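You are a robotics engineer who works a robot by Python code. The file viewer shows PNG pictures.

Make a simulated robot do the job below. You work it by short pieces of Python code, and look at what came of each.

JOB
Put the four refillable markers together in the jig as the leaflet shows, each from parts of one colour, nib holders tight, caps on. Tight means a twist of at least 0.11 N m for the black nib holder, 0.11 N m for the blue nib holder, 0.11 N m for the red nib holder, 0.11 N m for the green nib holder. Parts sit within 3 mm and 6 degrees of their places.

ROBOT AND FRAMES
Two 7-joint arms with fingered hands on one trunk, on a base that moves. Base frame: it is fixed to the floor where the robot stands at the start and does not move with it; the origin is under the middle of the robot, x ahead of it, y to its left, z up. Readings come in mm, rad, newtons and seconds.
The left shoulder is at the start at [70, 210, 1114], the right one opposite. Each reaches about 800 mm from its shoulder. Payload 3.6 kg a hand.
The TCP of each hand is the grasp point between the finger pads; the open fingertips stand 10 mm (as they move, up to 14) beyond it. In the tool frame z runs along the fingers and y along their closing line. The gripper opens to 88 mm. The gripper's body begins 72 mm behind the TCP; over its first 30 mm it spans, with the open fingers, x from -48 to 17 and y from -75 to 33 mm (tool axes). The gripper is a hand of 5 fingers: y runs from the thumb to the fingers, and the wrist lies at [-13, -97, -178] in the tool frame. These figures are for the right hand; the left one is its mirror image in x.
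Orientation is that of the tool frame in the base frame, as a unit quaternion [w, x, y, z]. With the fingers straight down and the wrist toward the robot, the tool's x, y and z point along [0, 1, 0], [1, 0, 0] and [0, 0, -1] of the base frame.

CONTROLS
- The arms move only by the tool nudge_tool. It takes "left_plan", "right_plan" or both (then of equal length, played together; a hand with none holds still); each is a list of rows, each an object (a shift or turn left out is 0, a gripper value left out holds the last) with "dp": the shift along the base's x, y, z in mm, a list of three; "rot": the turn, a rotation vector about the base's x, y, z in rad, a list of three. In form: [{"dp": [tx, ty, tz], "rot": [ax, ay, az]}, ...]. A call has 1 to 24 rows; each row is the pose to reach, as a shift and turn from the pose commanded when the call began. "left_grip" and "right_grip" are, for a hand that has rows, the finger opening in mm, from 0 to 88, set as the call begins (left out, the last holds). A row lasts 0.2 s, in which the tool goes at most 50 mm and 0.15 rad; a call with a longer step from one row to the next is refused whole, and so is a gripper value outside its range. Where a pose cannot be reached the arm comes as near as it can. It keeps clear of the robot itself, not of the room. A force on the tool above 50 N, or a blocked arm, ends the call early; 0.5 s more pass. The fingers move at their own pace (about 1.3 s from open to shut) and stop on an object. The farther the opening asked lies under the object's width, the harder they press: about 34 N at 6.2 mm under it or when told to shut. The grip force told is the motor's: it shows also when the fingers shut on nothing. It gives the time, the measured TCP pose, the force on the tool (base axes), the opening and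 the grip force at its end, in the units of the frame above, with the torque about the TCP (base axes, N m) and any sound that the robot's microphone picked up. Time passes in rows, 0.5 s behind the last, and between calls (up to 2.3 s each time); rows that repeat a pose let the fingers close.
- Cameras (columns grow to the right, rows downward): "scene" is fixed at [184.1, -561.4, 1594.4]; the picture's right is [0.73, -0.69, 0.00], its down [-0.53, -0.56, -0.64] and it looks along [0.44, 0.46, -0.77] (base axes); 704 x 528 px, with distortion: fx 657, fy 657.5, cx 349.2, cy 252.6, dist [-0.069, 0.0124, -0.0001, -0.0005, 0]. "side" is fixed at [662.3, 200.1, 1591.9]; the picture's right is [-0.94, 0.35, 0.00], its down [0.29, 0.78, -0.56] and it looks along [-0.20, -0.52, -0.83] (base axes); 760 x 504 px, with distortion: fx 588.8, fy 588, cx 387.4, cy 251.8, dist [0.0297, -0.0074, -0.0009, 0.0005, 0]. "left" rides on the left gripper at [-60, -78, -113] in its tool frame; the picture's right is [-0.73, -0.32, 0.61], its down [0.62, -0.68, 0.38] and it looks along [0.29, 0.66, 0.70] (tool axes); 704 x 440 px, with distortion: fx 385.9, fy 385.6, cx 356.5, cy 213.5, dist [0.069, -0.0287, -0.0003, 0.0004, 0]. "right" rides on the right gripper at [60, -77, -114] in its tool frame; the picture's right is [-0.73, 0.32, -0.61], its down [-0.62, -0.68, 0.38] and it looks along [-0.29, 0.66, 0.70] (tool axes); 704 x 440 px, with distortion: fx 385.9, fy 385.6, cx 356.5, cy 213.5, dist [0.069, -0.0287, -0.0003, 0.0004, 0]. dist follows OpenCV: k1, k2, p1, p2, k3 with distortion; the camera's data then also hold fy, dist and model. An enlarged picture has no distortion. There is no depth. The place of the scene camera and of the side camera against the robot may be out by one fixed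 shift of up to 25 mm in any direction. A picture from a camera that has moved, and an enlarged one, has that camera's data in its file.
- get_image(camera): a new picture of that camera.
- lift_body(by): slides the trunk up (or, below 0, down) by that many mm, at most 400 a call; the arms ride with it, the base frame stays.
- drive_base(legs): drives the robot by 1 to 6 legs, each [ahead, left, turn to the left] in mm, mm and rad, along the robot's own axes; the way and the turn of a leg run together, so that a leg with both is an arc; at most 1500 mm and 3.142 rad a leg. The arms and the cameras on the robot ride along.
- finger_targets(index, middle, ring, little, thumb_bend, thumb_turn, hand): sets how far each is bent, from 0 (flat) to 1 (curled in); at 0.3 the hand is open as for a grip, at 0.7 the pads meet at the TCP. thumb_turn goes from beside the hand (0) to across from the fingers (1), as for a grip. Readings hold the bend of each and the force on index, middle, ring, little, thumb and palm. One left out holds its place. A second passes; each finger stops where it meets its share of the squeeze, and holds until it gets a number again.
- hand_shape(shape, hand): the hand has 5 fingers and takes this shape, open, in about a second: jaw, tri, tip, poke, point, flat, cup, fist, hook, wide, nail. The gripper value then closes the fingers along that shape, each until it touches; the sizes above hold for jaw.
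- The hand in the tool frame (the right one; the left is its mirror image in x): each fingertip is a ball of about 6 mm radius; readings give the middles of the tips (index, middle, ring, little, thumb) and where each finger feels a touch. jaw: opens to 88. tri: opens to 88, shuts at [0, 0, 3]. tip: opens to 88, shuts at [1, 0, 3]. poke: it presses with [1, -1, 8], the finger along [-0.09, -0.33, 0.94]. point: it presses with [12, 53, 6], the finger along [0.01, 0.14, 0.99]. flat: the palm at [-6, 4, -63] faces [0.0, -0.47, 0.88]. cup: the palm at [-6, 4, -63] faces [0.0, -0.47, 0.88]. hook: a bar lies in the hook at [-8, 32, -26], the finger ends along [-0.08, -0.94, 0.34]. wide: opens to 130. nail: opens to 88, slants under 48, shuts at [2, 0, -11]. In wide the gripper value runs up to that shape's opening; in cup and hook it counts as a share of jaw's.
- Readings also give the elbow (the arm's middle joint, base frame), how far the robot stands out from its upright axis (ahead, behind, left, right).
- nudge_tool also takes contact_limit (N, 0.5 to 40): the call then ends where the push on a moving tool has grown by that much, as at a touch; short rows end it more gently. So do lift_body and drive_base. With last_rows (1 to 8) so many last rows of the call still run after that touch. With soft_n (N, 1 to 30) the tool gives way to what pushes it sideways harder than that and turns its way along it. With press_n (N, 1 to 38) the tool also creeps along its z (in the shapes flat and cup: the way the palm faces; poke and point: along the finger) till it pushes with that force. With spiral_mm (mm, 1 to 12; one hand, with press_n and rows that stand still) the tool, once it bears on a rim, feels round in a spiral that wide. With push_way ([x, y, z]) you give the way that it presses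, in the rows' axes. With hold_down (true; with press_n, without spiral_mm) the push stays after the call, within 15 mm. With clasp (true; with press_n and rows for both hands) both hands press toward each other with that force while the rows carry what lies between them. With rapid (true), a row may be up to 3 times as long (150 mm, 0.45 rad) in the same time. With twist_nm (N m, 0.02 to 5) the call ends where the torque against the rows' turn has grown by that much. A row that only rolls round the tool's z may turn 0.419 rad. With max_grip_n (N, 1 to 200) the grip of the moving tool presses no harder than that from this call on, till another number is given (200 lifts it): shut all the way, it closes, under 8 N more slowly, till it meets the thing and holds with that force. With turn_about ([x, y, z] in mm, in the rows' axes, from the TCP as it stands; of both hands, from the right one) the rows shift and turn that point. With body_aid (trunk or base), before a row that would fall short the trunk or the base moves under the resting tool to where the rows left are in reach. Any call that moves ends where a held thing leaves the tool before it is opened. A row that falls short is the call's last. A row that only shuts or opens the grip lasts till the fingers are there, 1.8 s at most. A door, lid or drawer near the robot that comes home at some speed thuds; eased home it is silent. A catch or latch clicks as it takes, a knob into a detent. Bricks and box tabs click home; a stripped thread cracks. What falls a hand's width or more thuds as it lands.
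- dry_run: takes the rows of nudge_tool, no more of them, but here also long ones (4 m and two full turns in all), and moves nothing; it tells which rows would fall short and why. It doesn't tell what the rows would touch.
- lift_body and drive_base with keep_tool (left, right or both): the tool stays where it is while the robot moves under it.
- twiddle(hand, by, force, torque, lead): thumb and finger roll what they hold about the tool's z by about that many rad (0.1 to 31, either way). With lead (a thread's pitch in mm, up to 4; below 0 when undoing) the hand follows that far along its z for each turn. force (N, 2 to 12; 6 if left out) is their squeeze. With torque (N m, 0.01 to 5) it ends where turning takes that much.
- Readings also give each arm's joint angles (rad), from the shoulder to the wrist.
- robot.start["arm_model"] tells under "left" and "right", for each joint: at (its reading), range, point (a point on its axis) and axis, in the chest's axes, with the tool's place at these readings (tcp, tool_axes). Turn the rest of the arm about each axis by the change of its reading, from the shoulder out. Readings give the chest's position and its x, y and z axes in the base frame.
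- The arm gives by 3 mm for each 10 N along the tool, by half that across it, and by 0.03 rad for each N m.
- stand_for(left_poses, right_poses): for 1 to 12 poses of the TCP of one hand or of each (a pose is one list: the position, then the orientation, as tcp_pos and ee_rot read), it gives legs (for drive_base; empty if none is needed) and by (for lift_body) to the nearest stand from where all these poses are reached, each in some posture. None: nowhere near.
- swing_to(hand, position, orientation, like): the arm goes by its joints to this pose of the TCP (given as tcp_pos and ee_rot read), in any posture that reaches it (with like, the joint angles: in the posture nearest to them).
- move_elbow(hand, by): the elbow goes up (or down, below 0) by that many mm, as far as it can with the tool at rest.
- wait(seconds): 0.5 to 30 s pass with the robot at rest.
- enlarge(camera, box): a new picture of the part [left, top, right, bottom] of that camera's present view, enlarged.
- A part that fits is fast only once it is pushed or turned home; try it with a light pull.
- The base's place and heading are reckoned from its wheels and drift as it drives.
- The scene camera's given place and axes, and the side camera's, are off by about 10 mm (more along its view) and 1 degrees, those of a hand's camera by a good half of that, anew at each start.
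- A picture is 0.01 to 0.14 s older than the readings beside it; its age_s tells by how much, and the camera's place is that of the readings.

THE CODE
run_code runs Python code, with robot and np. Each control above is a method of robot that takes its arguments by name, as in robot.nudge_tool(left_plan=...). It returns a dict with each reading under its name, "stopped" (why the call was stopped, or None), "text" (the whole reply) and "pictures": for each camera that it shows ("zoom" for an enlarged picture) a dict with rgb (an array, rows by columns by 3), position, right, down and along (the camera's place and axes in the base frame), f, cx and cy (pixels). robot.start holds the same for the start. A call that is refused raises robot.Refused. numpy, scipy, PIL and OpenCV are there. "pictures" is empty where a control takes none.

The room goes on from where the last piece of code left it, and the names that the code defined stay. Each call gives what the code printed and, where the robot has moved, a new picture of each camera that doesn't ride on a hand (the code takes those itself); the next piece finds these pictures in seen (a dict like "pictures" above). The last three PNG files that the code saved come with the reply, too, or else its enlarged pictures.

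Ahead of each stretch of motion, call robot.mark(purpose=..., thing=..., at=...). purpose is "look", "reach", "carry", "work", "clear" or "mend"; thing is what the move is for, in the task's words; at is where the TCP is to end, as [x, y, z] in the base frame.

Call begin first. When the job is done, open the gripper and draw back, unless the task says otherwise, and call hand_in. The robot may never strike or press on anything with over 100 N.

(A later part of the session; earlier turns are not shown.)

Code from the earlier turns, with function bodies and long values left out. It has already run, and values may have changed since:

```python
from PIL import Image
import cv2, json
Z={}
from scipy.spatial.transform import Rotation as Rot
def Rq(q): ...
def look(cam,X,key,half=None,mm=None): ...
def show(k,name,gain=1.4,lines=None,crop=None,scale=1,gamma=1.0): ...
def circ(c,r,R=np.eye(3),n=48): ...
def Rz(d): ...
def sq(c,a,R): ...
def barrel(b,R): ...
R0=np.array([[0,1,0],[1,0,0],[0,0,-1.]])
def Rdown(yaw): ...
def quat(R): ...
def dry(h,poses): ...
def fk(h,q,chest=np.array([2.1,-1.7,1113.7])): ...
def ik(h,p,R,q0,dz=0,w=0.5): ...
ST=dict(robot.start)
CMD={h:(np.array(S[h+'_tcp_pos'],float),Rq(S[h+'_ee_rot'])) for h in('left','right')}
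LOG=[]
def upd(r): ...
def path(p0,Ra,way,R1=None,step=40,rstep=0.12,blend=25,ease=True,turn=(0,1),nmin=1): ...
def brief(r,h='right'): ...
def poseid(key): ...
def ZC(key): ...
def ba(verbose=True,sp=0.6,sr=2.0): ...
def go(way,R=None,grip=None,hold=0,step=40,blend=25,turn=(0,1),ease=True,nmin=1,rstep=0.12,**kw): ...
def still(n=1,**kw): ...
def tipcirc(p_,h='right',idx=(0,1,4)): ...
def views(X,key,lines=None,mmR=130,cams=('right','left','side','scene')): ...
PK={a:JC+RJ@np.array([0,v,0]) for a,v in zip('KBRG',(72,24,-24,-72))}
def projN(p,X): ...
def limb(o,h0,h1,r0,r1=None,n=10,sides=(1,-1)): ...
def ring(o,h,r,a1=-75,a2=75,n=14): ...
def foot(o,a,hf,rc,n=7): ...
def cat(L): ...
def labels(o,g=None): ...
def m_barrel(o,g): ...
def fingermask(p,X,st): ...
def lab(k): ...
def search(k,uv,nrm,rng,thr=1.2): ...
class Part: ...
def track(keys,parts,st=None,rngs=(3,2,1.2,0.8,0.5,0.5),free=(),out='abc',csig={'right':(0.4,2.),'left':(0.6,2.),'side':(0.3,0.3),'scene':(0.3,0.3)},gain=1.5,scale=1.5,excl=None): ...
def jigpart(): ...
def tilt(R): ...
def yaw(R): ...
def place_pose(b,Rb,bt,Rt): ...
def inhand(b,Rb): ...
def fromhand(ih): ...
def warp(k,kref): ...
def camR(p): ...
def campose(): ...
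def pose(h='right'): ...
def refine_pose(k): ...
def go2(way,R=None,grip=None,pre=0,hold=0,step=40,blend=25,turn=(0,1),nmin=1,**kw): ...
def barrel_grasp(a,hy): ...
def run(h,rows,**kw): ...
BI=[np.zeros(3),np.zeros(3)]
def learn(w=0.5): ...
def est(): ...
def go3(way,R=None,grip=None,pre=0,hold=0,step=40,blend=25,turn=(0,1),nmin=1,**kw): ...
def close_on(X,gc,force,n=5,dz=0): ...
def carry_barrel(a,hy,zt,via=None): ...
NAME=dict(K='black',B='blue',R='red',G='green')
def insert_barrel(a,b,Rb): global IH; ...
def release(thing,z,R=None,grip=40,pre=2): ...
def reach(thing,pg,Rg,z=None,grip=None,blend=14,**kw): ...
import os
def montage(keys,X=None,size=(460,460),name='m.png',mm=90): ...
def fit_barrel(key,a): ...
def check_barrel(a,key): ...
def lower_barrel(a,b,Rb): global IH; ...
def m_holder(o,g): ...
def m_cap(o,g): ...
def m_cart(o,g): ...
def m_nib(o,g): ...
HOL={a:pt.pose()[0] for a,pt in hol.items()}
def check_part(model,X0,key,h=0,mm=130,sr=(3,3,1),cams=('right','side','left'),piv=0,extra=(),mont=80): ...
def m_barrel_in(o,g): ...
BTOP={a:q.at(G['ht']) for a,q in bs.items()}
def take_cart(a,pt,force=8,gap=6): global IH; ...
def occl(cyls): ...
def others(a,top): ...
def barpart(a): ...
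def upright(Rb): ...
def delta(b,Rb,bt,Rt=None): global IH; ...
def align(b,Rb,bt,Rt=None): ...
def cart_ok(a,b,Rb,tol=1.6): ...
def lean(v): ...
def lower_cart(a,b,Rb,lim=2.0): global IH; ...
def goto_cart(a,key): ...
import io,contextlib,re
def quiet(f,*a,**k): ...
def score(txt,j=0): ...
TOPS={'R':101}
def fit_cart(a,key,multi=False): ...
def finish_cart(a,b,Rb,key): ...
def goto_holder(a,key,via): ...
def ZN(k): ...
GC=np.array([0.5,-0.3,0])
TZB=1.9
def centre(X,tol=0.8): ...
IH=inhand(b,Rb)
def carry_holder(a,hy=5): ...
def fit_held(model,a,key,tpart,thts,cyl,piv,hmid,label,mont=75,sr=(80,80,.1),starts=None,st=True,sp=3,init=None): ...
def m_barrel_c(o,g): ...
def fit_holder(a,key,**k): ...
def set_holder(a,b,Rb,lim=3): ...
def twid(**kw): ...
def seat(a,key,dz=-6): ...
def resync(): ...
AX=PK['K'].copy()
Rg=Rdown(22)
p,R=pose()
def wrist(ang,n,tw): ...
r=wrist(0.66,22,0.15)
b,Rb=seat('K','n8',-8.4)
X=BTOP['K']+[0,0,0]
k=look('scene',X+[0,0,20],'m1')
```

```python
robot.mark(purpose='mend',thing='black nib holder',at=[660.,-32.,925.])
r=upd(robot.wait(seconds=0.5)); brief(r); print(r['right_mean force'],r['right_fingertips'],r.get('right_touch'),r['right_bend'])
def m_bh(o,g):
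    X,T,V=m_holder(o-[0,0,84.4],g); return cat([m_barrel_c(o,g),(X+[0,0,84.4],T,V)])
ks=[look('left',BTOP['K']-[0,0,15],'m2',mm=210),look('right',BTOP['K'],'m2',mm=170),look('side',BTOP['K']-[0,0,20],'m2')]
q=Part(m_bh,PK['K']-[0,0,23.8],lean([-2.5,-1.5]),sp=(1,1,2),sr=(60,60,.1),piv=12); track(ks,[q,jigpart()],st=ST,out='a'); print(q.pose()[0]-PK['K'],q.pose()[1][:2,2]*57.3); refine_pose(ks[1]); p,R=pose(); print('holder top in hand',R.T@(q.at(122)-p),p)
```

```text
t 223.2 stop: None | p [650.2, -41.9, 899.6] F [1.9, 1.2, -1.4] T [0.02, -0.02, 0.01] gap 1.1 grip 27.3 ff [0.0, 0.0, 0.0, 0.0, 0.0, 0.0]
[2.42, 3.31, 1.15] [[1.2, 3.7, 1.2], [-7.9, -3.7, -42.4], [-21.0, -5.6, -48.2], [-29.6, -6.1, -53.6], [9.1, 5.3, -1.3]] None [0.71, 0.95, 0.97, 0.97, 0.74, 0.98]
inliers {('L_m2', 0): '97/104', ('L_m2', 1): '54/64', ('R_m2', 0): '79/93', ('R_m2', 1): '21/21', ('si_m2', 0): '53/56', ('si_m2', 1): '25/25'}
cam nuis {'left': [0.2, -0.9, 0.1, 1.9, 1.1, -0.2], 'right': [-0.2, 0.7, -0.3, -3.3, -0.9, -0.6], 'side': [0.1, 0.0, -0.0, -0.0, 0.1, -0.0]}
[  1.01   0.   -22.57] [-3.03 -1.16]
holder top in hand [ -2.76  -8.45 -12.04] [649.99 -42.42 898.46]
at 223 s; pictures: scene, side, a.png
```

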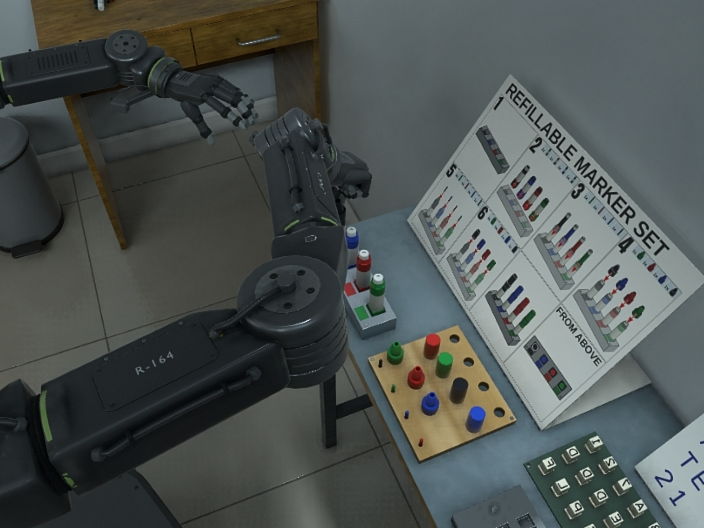

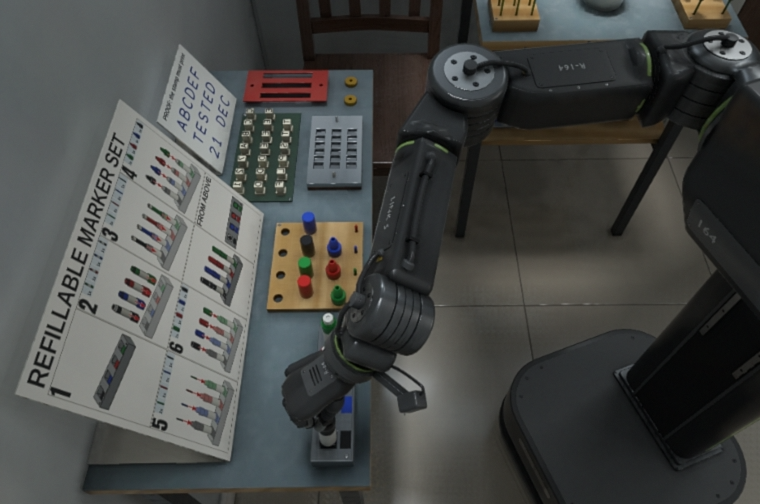

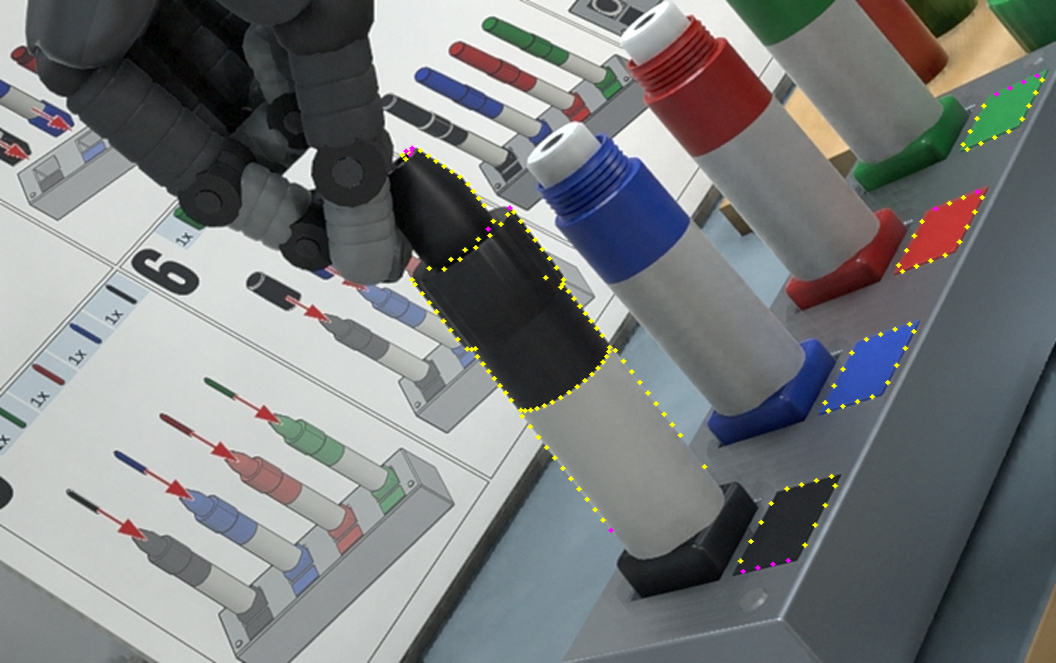

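```python
resync(); p,R=est()
r=go3([p+[7,8,1],p+[9,10,28]],None,blend=5,step=8,contact_limit=6)
print(r['right_mean force'] if 'right_mean force' in r else '')
if r['stopped'] is None:
    r=upd(robot.hand_shape(shape='tri',hand='right')); print(r['right_fingertips'])
def fit_marker(a,key,l=(0,0),out=''):
    ks=[look('left',BTOP[a]-[0,0,15],key,mm=210),look('right',BTOP[a],key,mm=170),look('side',BTOP[a]-[0,0,20],key)]
    q=Part(m_bh,PK[a]-[0,0,23.8],lean(l),sp=(1,1,2),sr=(40,40,.1),piv=12); _,t=quiet(track,ks,[q,jigpart()],st=ST,out=out,excl=occl(others(a,TOPS))); refine_pose(ks[1]); p,R=pose()
    if not out: montage([ks[1],ks[0],ks[2]],BTOP[a]+[0,0,0],mm=110,size=(420,420))
    print(score(t),'foot - pocket',q.pose()[0]-PK[a],'lean',q.pose()[1][:2,2]*57.3,'ring in hand',R.T@(q.at(84.4+9)-p)); learn(); return q
q=fit_marker('K','m3',out='a')
```

```text
t 225.6 stop: None | p [659.5, -32.4, 928.1] F [0.3, 0.3, 0.2] T [0.02, 0.0, -0.01] gap 0.1 grip 27.9 ff [0.0, 0.0, 0.0, 0.0, 0.1, 0.0]
   rows 7 err [ 1.07  1.95 -0.05] rot err mrad [-1.3  -1.82  2.87]

[[6.9, 46.3, 3.7], [-7.6, 43.9, 4.6], [-21.3, -5.7, -46.1], [-30.9, -6.1, -51.7], [0.2, -47.4, 1.8]]
(318, 374) foot - pocket [  0.48   0.29 -23.91] lean [0.17 0.07] ring in hand [-10.21 -11.    45.97]
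   true-cmd [ 0.35 -0.57  0.23] [-8.61  0.68  0.52]
at 227 s; pictures: scene, side, a.png
```

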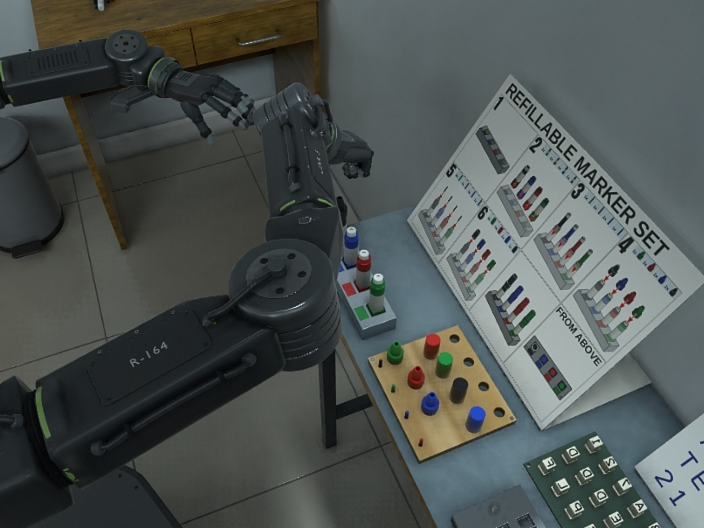

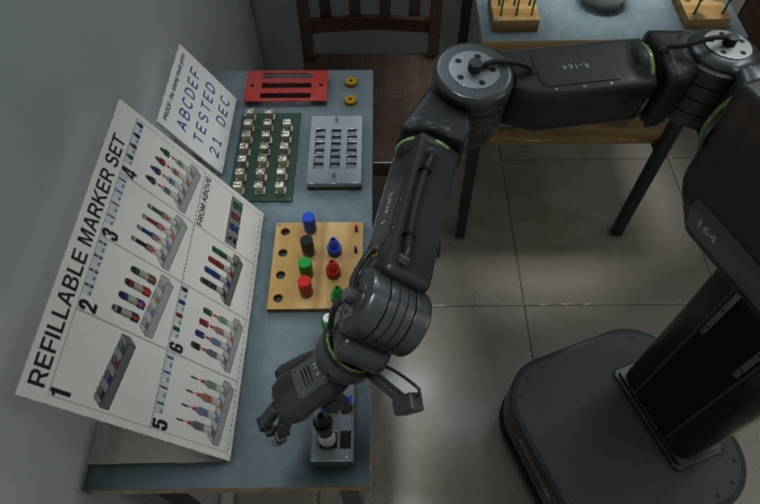

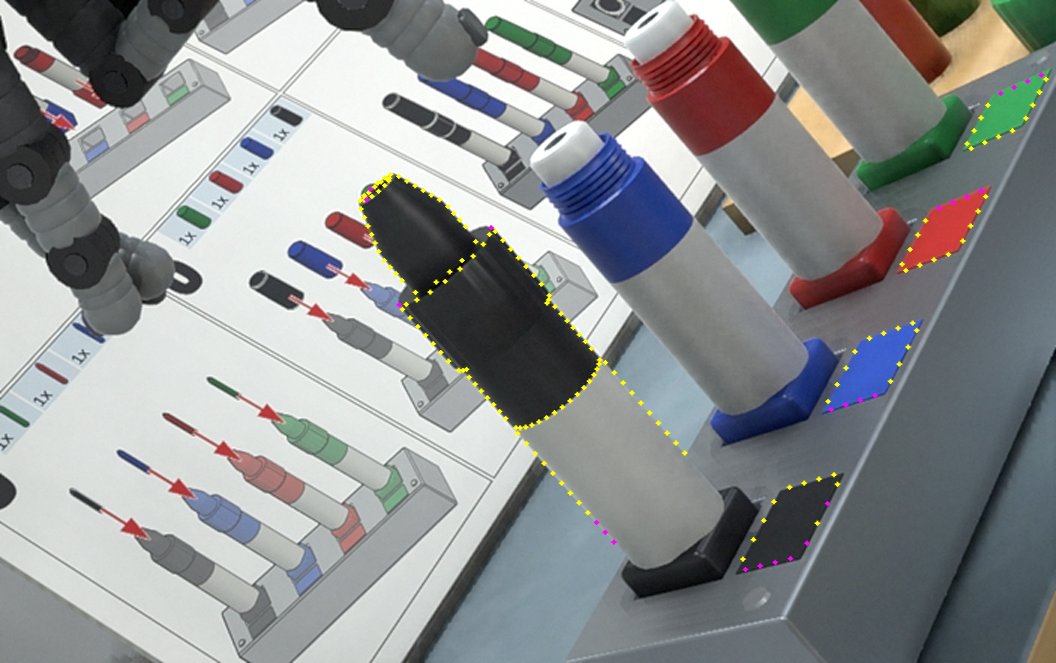

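```python
GT=np.array([-0.5,-1.0,2.0])
robot.mark(purpose='reach',thing='black nib holder',at=[647.,-43.,884.])
X=q.at(84.4+9.5); Rg=Rdown(22); pg=X-Rg@GT; p,_=est()
r=go3([[pg[0],pg[1],p[2]-6],pg],Rg,grip=38,blend=6,step=14,turn=(0,.6))
q=fit_marker('K','m4')
```

```text
t 228.6 stop: None | p [648.4, -41.0, 884.5] F [0.5, -0.4, -0.2] T [0.0, -0.02, -0.01] gap 37.1 grip 0.0 ff [0.0, 0.0, 0.0, 0.0, 0.0, 0.0]
   rows 7 err [0.49 0.93 0.06] rot err mrad [ 5.94 -3.54  2.75]
(261, 305) foot - pocket [  0.52   0.3  -23.88] lean [ 0.05 -0.08] ring in hand [-0.89 -1.12  2.4 ]
   true-cmd [ 0.12 -0.62  0.06] [-1.45 -2.94  1.59]
at 229 s; pictures: scene, side, m.png
```

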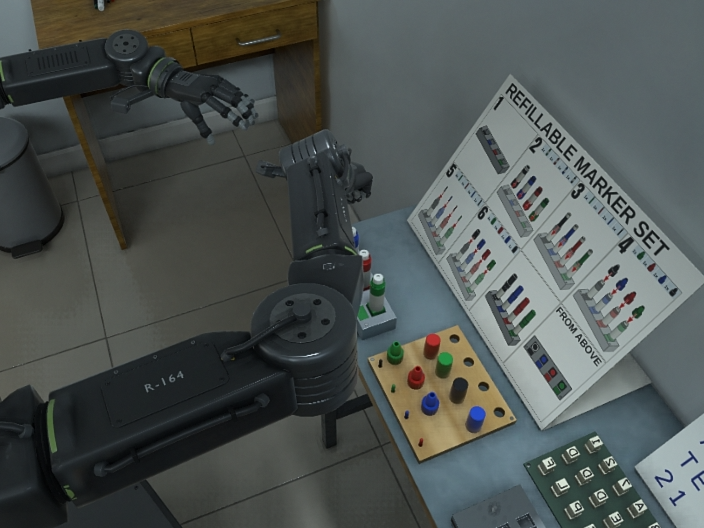

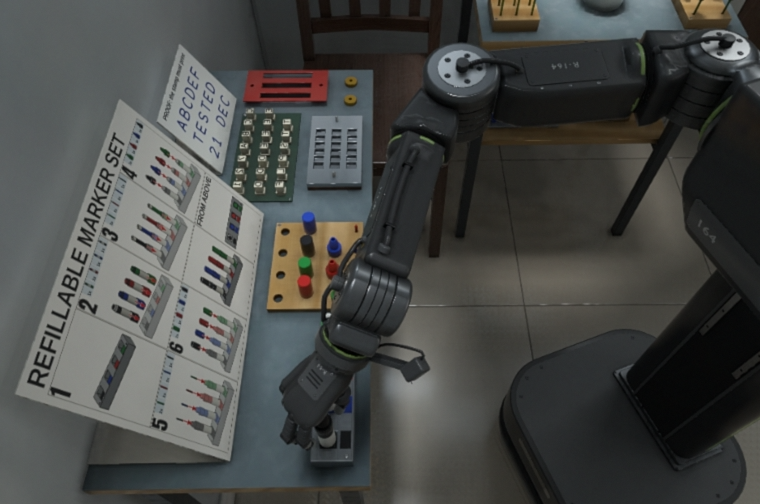

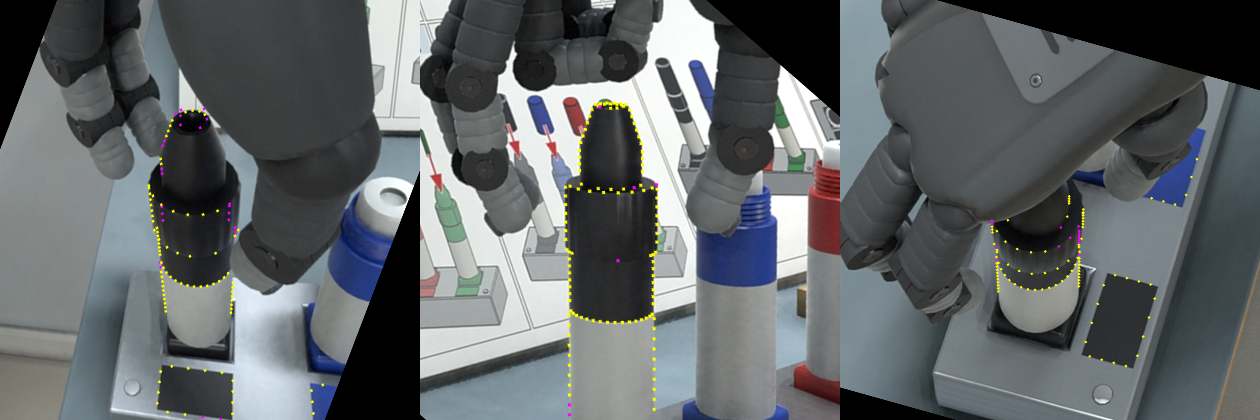

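```python
robot.mark(purpose='work',thing='black nib holder',at=[648.,-42.,883.])
r=run('right',[{'dp':[0,-0.3,-1.2]}]*6,right_grip=0,max_grip_n=16); print(r['right_fingertips'],r.get('right_touch'))
GC=GT.copy(); GC[2]=0
def ringpic(a,key):
    k=look('left',BTOP[a]+[0,0,2],key); p=ZC(k); X=BTOP[a]+[0,0,2]; track.ims={k:cv2.resize((255*np.clip(Z[k]['rgb']/255*(3 if a=='K' else 1.4),0,1)**0.7).astype(np.uint8),None,fx=1.5,fy=1.5,interpolation=cv2.INTER_CUBIC)}; montage([k],X,mm=56,size=(460,460),name='_.png'); im=np.array(Image.open('_.png')); os.remove('_.png'); return im
im0=ringpic('K','t0')
r=wrist(0.2,8,0.15); im1=ringpic('K','t1'); Image.fromarray(np.hstack([im0,im1])).save('a.png')
```

```text
t 230.9 stop: None | p [647.8, -40.7, 884.8] F [0.7, 0.0, 0.4] T [0.05, -0.01, 0.01] gap 16.5 grip 11.3 ff [5.3, 6.7, 0.1, 0.0, 11.0, 0.0]
[[7.3, 11.9, 2.8], [-7.0, 14.2, 3.3], [-20.4, -5.6, -52.8], [-30.6, -5.1, -57.4], [-0.4, -16.5, 2.6]] [[6.0, 9.5, 3.4], [-4.6, 11.5, 3.6], None, None, [-0.2, -12.8, 1.5]]
t 232.9 stop: None | p [649.5, -39.3, 884.9] F [-0.5, 0.6, 0.6] T [0.03, -0.02, 0.08] gap 14.7 grip 16.4 ff [5.8, 6.5, 0.0, 0.0, 13.8, 0.0]
   turned 11.3 [7.8, 10.5, 2.8] [-1.6, -15.8, 2.0] [[5.7, 9.4, 2.4], [-6.8, 10.2, 2.9], None, None, [-2.2, -12.1, 2.5]] {}
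at 233 s; pictures: scene, side, a.png
```

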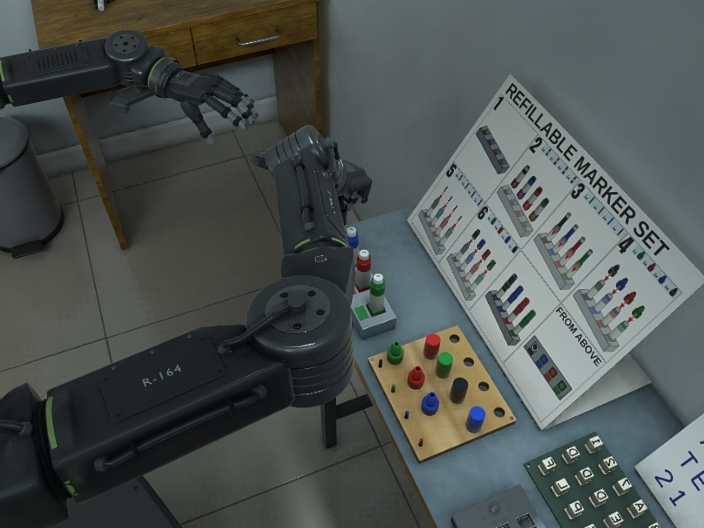

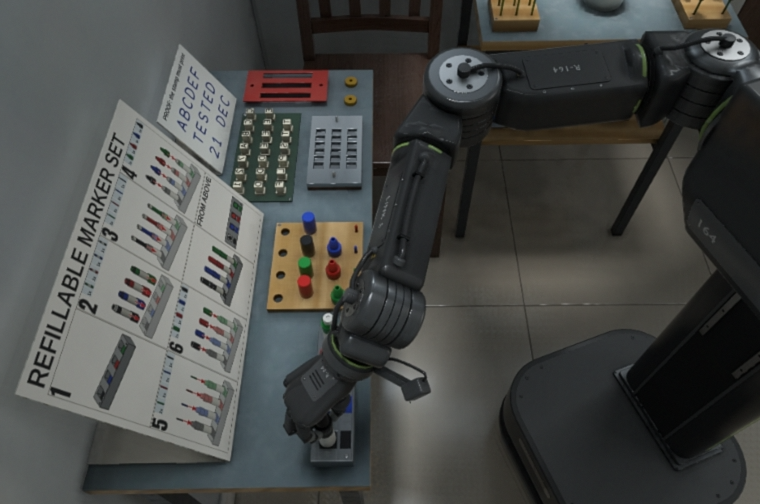

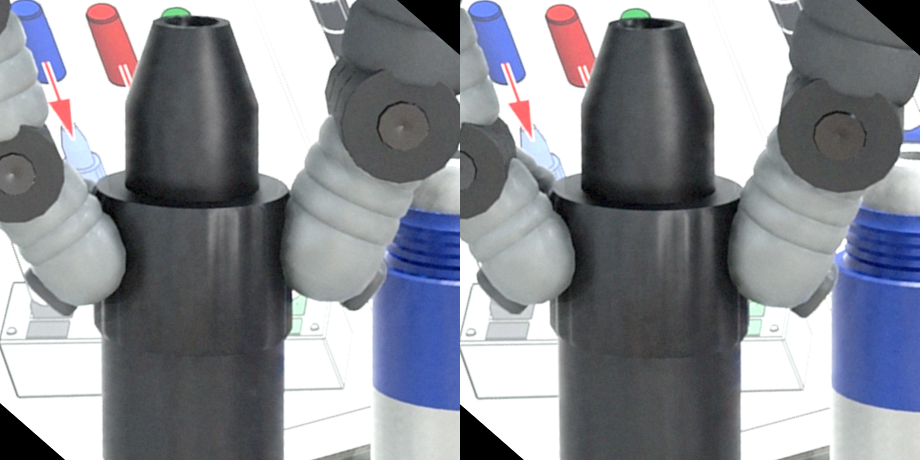

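```python
r=wrist(0.25,12,0.08); im2=ringpic('K','t2'); Image.fromarray(np.hstack([im1,im2])).save('a.png'); print(r['right_fingertips'])
```

```text
t 235.2 stop: stopped in row 7 (right hand): the torque grew by the amount asked; the commanded pose is now the measured one | p [649.4, -39.2, 884.7] F [0.5, 1.4, 0.4] T [-0.01, -0.04, 0.14] gap 14.8 grip 16.5 ff [8.8, 7.4, 0.0, 0.0, 14.3, 0.1]
   turned 6.8 [7.8, 10.5, 2.8] [-1.6, -15.8, 2.0] [[5.1, 9.8, 3.1], [-7.1, 9.6, 2.8], None, None, [-2.0, -12.2, 2.6]] {}
[[7.8, 10.5, 2.8], [-9.0, 13.9, 2.3], [-21.2, -4.1, -54.9], [-31.4, -5.0, -58.9], [-1.6, -15.8, 2.0]]
at 235 s; pictures: scene, side, a.png
```

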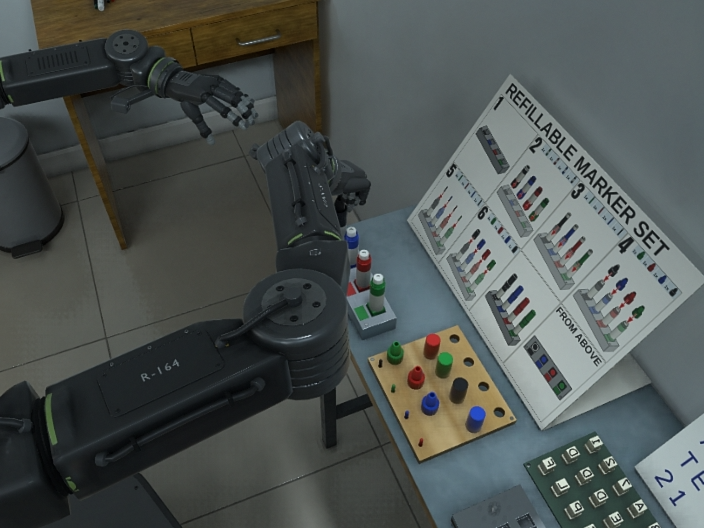

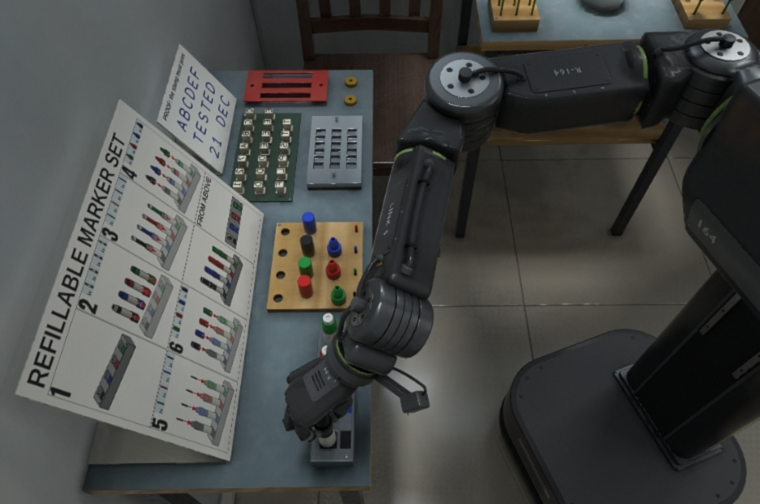

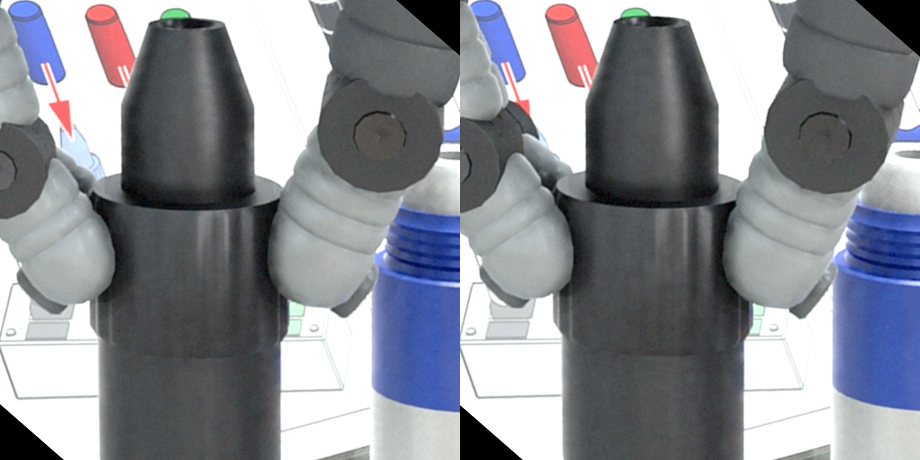

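```python
def tq(n=3):
    T=[ST['right_wrist_torque'][2]]
    for i in range(n): r=upd(robot.wait(seconds=0.5)); T.append(r['right_wrist_torque'][2])
    print('   twist readings',T,'mean %.3f'%np.mean(T),r['right_mean force']); return np.mean(T)
tq(3)
print('noise',np.std([l['left_wrist_torque'][2] for l in LOG]),np.mean([l['right_wrist_torque'][2] for l in LOG[:60]]))
```

```text
twist readings [0.14, 0.16, 0.15, 0.18] mean 0.158 [0.07, 0.28, 0.43]
noise 0.018736572986418395 0.0008333333333333327
at 237 s; pictures: scene, side
```

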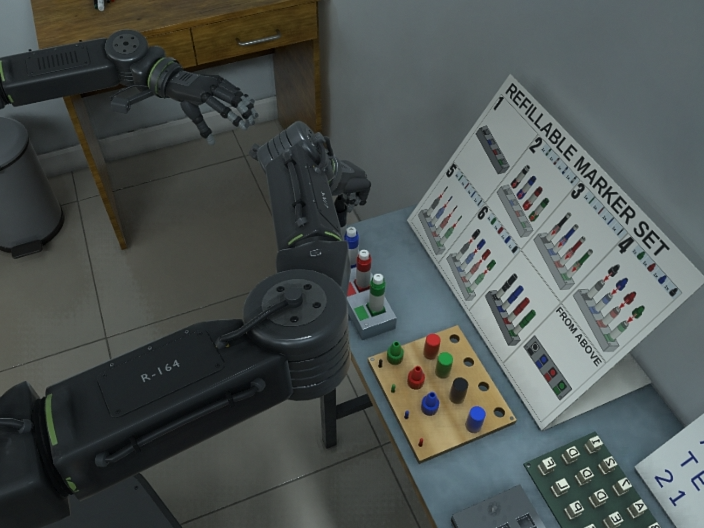

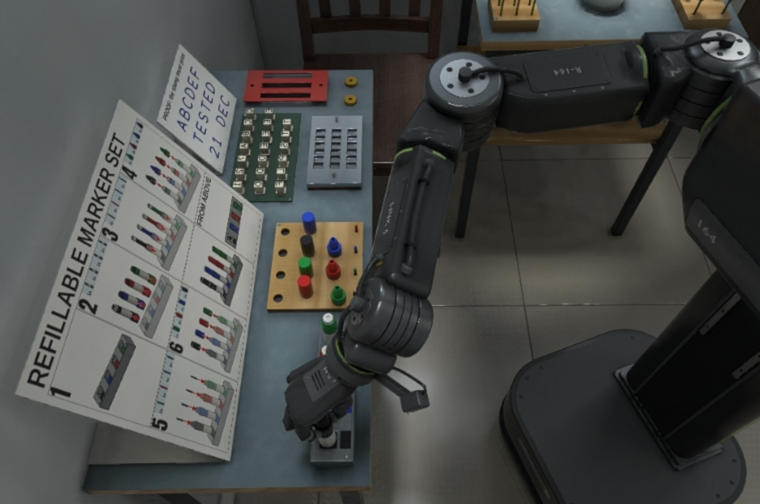

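```python
q=fit_marker('K','m5'); resync(); TOPS['K']=122
release('black nib holder',929,Rdown(5),grip=38)
robot.mark(purpose='reach',thing='blue nib holder',at=[543.,-338.,821.])
r=upd(robot.hand_shape(shape='tip',hand='right'))
GC=np.array([0.4,-0.3,0]); TZB=1.4; HG=25.0
def goto_holder(a,key,via):
    Rg=Rdown(15); pg=HOL[a]+[0,0,HG+TZB]-Rg@GC; BI[0][:]=[0.4,-0.8,1.0]; BI[1][:]=[-0.004,0.0,0]
    robot.mark(purpose='reach',thing=NAME[a]+' nib holder',at=pg.tolist())
    go3(via+[[pg[0],pg[1],868],pg],Rg,grip=30,turn=(0,.7),blend=22,step=35)
    return check_part(m_holder,HOL[a],key,h=HG,sr=(1,1,1),mont=70)
pt=goto_holder('B','n10',[[585,-225,915]])
```

```text
(217, 245) foot - pocket [  0.3   -0.   -23.95] lean [ 0.05 -0.02] ring in hand [-1.32 -0.77  1.89]
   true-cmd [-0.27 -0.23  0.67] [-2.41 -2.11  6.05]
t 239.1 stop: None | p [649.8, -41.1, 930.5] F [-0.7, -0.2, -0.2] T [0.0, -0.02, -0.01] gap 38.7 grip 0.1 ff [0.0, 0.0, 0.1, 0.0, 0.0, 0.0]
   rows 4 err [0.9  0.07 0.29] rot err mrad [ 3.99 -1.25  0.  ]
t 243.2 stop: None | p [543.5, -338.4, 821.4] F [-0.1, -0.4, -0.2] T [0.02, -0.01, 0.02] gap 31.8 grip 0.1 ff [0.0, 0.0, 0.1, 0.0, 0.0, 0.0]
   rows 13 err [0.65 0.18 0.52] rot err mrad [ 3.29 -0.6  -0.16]
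inliers {('R_n10', 0): '59/63', ('si_n10', 0): '57/75', ('L_n10', 0): '59/71'}
cam nuis {'left': [-0.1, 0.0, 0.1, -0.3, -1.2, -0.0], 'right': [-0.2, 0.7, -0.5, -1.0, -0.5, 0.1], 'side': [-0.0, 0.1, -0.0, -0.1, -0.0, -0.0]}
part in hand [0.48 0.05 1.77] wanted [ 0.4 -0.3  0. ]
   true-cmd [ 0.14 -1.01  1.43] [-0.81 -0.26 -0.61]
at 243 s; pictures: scene, side, m.png
```

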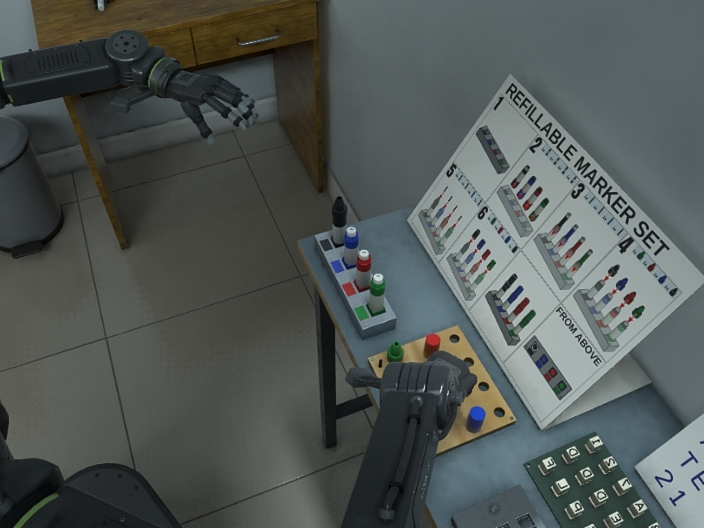

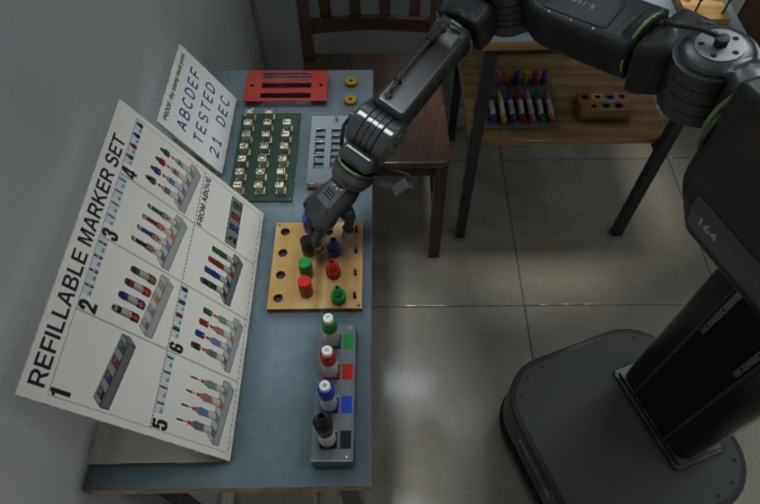

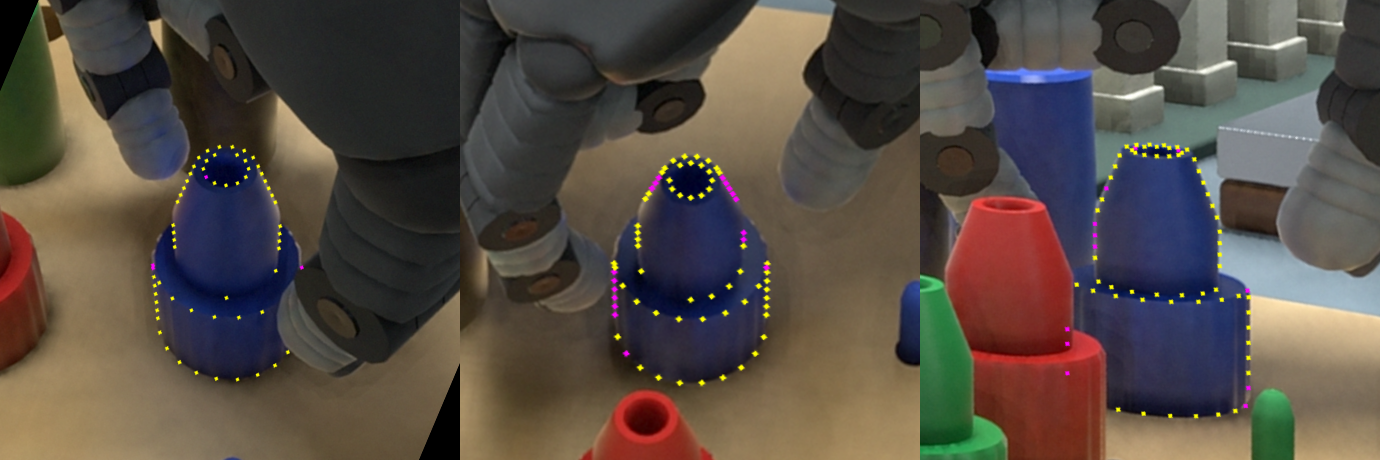

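```python
def take_holder(a,pt,key):
    global IH
    d=centre(pt.at(HG),tol=1.2); r=run('right',[{'dp':d.tolist()}]*5,right_grip=0,max_grip_n=9); print(r['right_fingertips'][0],r['right_fingertips'][4])
    assert 10<r['right_finger_gap']<16
    IH=(np.r_[GC[:2],TZB+HG-0.5],pose()[1].T)
    carry_holder(a); b,Rb=fit_holder(a,key+'a')
    if fit_held.ok and np.linalg.norm((b-BTOP[a])[:2])<3 and tilt(Rb)<6:
        r=set_holder(a,b,Rb,lim=2.5); b,Rb=fit_holder(a,key+'b')
    return b,Rb
b,Rb=take_holder('B',pt,'n11')
```

```text
centring [ 0.32  0.17 -0.37]
t 245.6 stop: None | p [543.0, -339.0, 821.2] F [-0.1, -0.4, -0.4] T [0.01, -0.01, -0.03] gap 12.6 grip 8.7 ff [7.3, 0.0, 0.0, 0.0, 7.4, 0.0]
[0.2, 10.9, 2.4] [0.5, -11.6, 2.3]
t 248.7 stop: None | p [630.5, -87.9, 918.2] F [-0.2, 0.2, 0.3] T [-0.03, 0.01, 0.0] gap 12.7 grip 9.0 ff [7.5, 0.0, 0.0, 0.1, 7.5, 0.1]
   rows 13 err [-1.32 -0.66 -1.66] rot err mrad [-0.24 -0.43  1.33]
[0.2, 10.9, 2.4] [0.5, -11.6, 2.3]
(204, 230) (191, 212) holder foot - mouth [-2.08 -0.43 12.52] lean [2.66 0.49] | grip in hand [ 0.92 -0.82 -1.84] [  0.23   2.82 -57.23]
   true-cmd [-0.42 -1.49 -0.26] [-2.61 -1.89  1.62]
t 251.4 stop: stopped in row 11 (right hand): the force on the tool changed by as much as was asked; the commanded pose now lies on the row's line, as far along as the tool got | p [633.0, -86.5, 902.2] F [0.0, -0.5, 1.6] T [-0.01, 0.05, -0.01] gap 12.7 grip 9.2 ff [7.6, 0.1, 0.0, 0.0, 7.8, 0.0]
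(178, 226) (188, 199) holder foot - mouth [-0.11  0.24 -3.8 ] lean [ 0.52 -0.07] | grip in hand [ 0.58 -1.15 -0.94] [ -0.     3.15 -57.21]
   true-cmd [ 0.47 -0.63 -0.02] [-4.93  1.06  0.7 ]
at 251 s; pictures: scene, side, m.png
```

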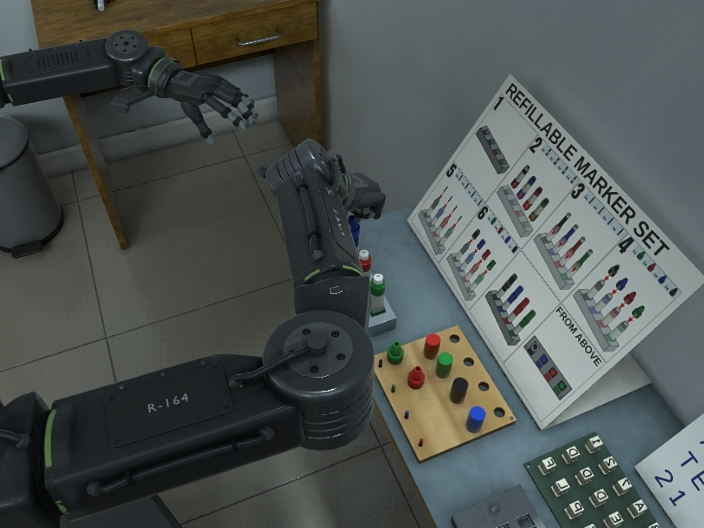

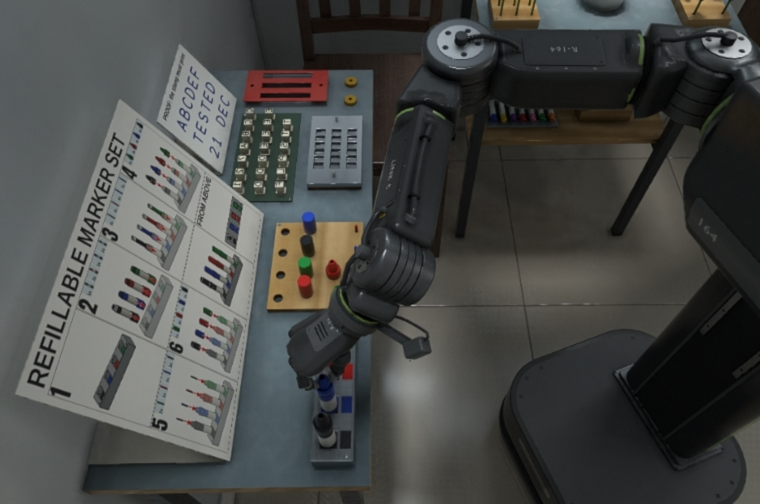

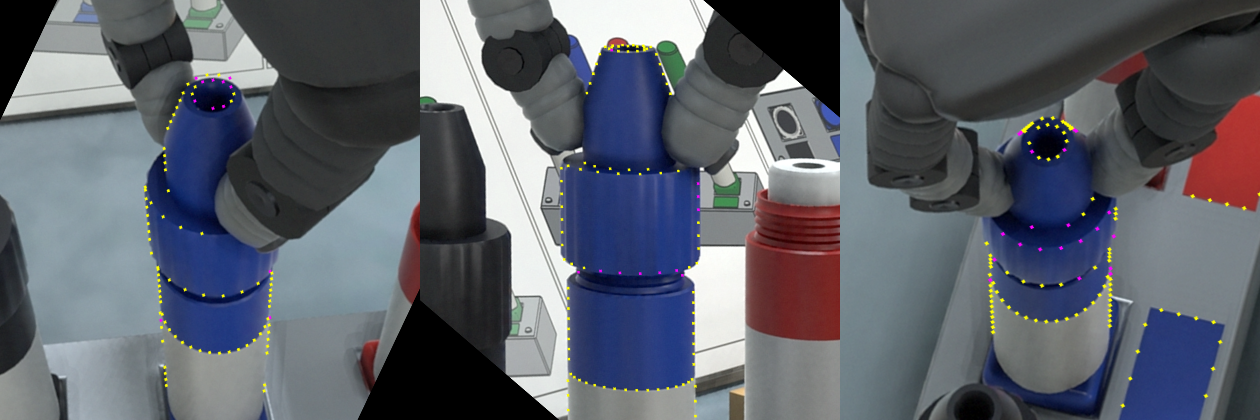

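```python
def roll(a,key,by=18):
    p,_=pose(); robot.mark(purpose='work',thing=NAME[a]+' nib holder',at=[float(p[0]),float(p[1]),float(p[2]-3.5)])
    r=twid(by=by,force=7,lead=1.1); b,Rb=seat(a,key,-8); resync(); return b,Rb
b,Rb=roll('B','n12')
```

```text
t 307.9 stop: None | p [632.0, -87.7, 899.8] F [-0.2, -0.3, -0.1] T [0.01, -0.05, 0.03] gap 25.3 grip 0.1 ff [0.0, 0.0, 0.0, 0.0, 0.0, 0.0]
    {'stopped': None, 'fingers rolled': 18.012, 'strokes': 24}
    [1.1, 18.0, 3.5] [-0.3, -18.3, 1.9] moved [-0.02 -0.26 -3.22]
(175, 211) (186, 195) holder foot - mouth [-0.13 -0.18 -8.44] lean [0.24 0.23] | grip in hand [-0.4  -2.03  1.15] [  2.5    1.59 -57.22]
   true-cmd [ 0.31 -1.5  -2.57] [  36.93    8.86 -846.2 ]
at 308 s; pictures: scene, side, m.png
```

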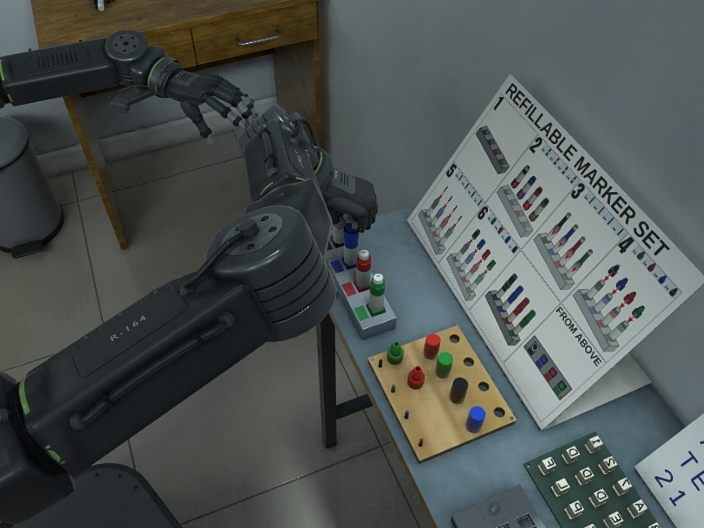

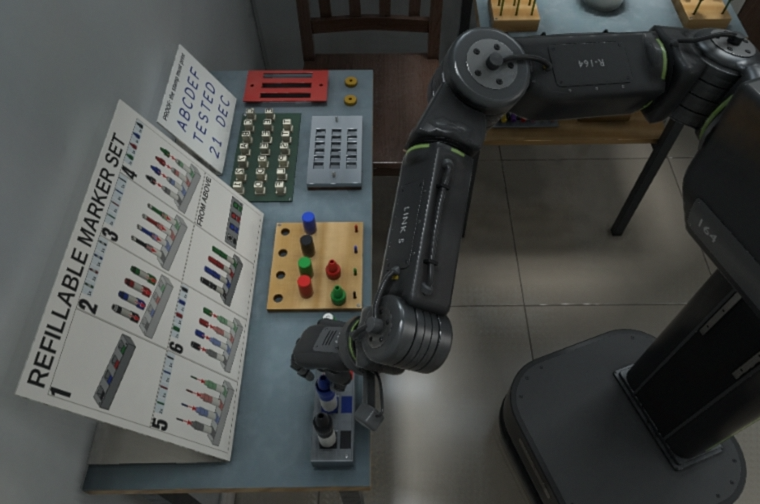

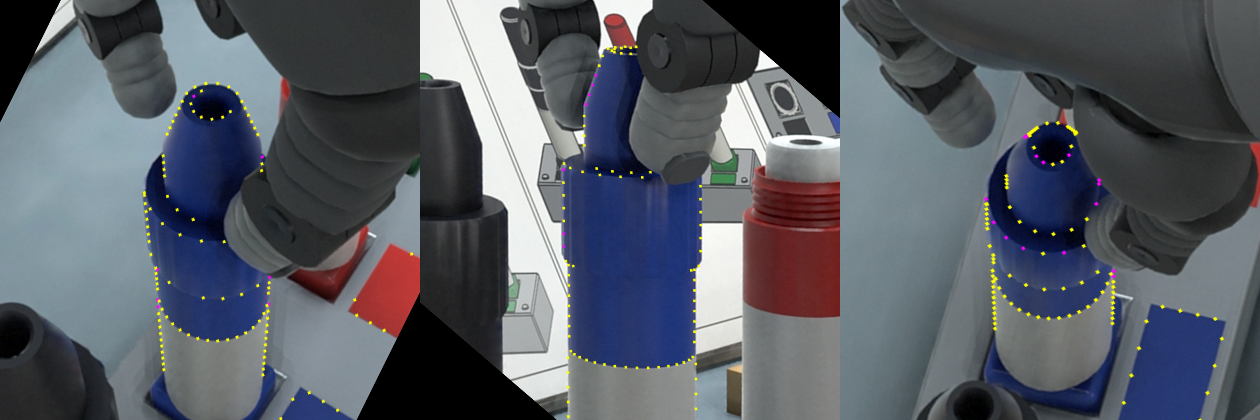

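```python
print([ (i,k,l[k]) for i,l in enumerate(LOG) for k in l if not k.startswith(('left','right','chest','pict','trunk','robot','stands','text','time','stopped','cmd','fingers','strokes'))])
print([ln for l in LOG for ln in l['text'].split('\n') if re.search('sound|heard|crack|click|thud',ln)])
TOPS['B']=122
release('blue nib holder',926,Rdown(-30),grip=30,pre=0)
pt=goto_holder('R','n13',[[585,-215,915]])
```

```text
[]
[]
t 309.5 stop: None | p [633.2, -87.5, 926.2] F [0.3, -0.2, -1.2] T [0.01, -0.03, -0.02] gap 30.9 grip 0.0 ff [0.0, 0.0, 0.0, 0.1, 0.0, 0.0]
   rows 5 err [ 0.96  1.55 -0.8 ] rot err mrad [ 2.63  1.59 -1.03]
t 313.1 stop: None | p [556.8, -296.4, 819.4] F [-0.1, -0.1, -1.2] T [-0.01, -0.01, 0.02] gap 31.0 grip 0.0 ff [0.1, 0.0, 0.1, 0.1, 0.1, 0.0]
   rows 12 err [ 0.03  0.29 -1.36] rot err mrad [ 1.98 -0.04 -3.28]
inliers {('R_n13', 0): '54/59', ('si_n13', 0): '54/70', ('L_n13', 0): '48/61'}
cam nuis {'left': [0.2, -0.1, -0.1, 0.7, 1.4, 0.3], 'right': [-0.7, 0.4, -0.4, -0.6, -1.0, 0.1], 'side': [-0.0, 0.1, -0.0, -0.1, -0.0, -0.0]}
part in hand [-0.47  0.55 -0.54] wanted [ 0.4 -0.3  0. ]
   true-cmd [-0.49 -0.32 -0.79] [-0.6  -1.71 -3.39]
at 313 s; pictures: scene, side, m.png
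```

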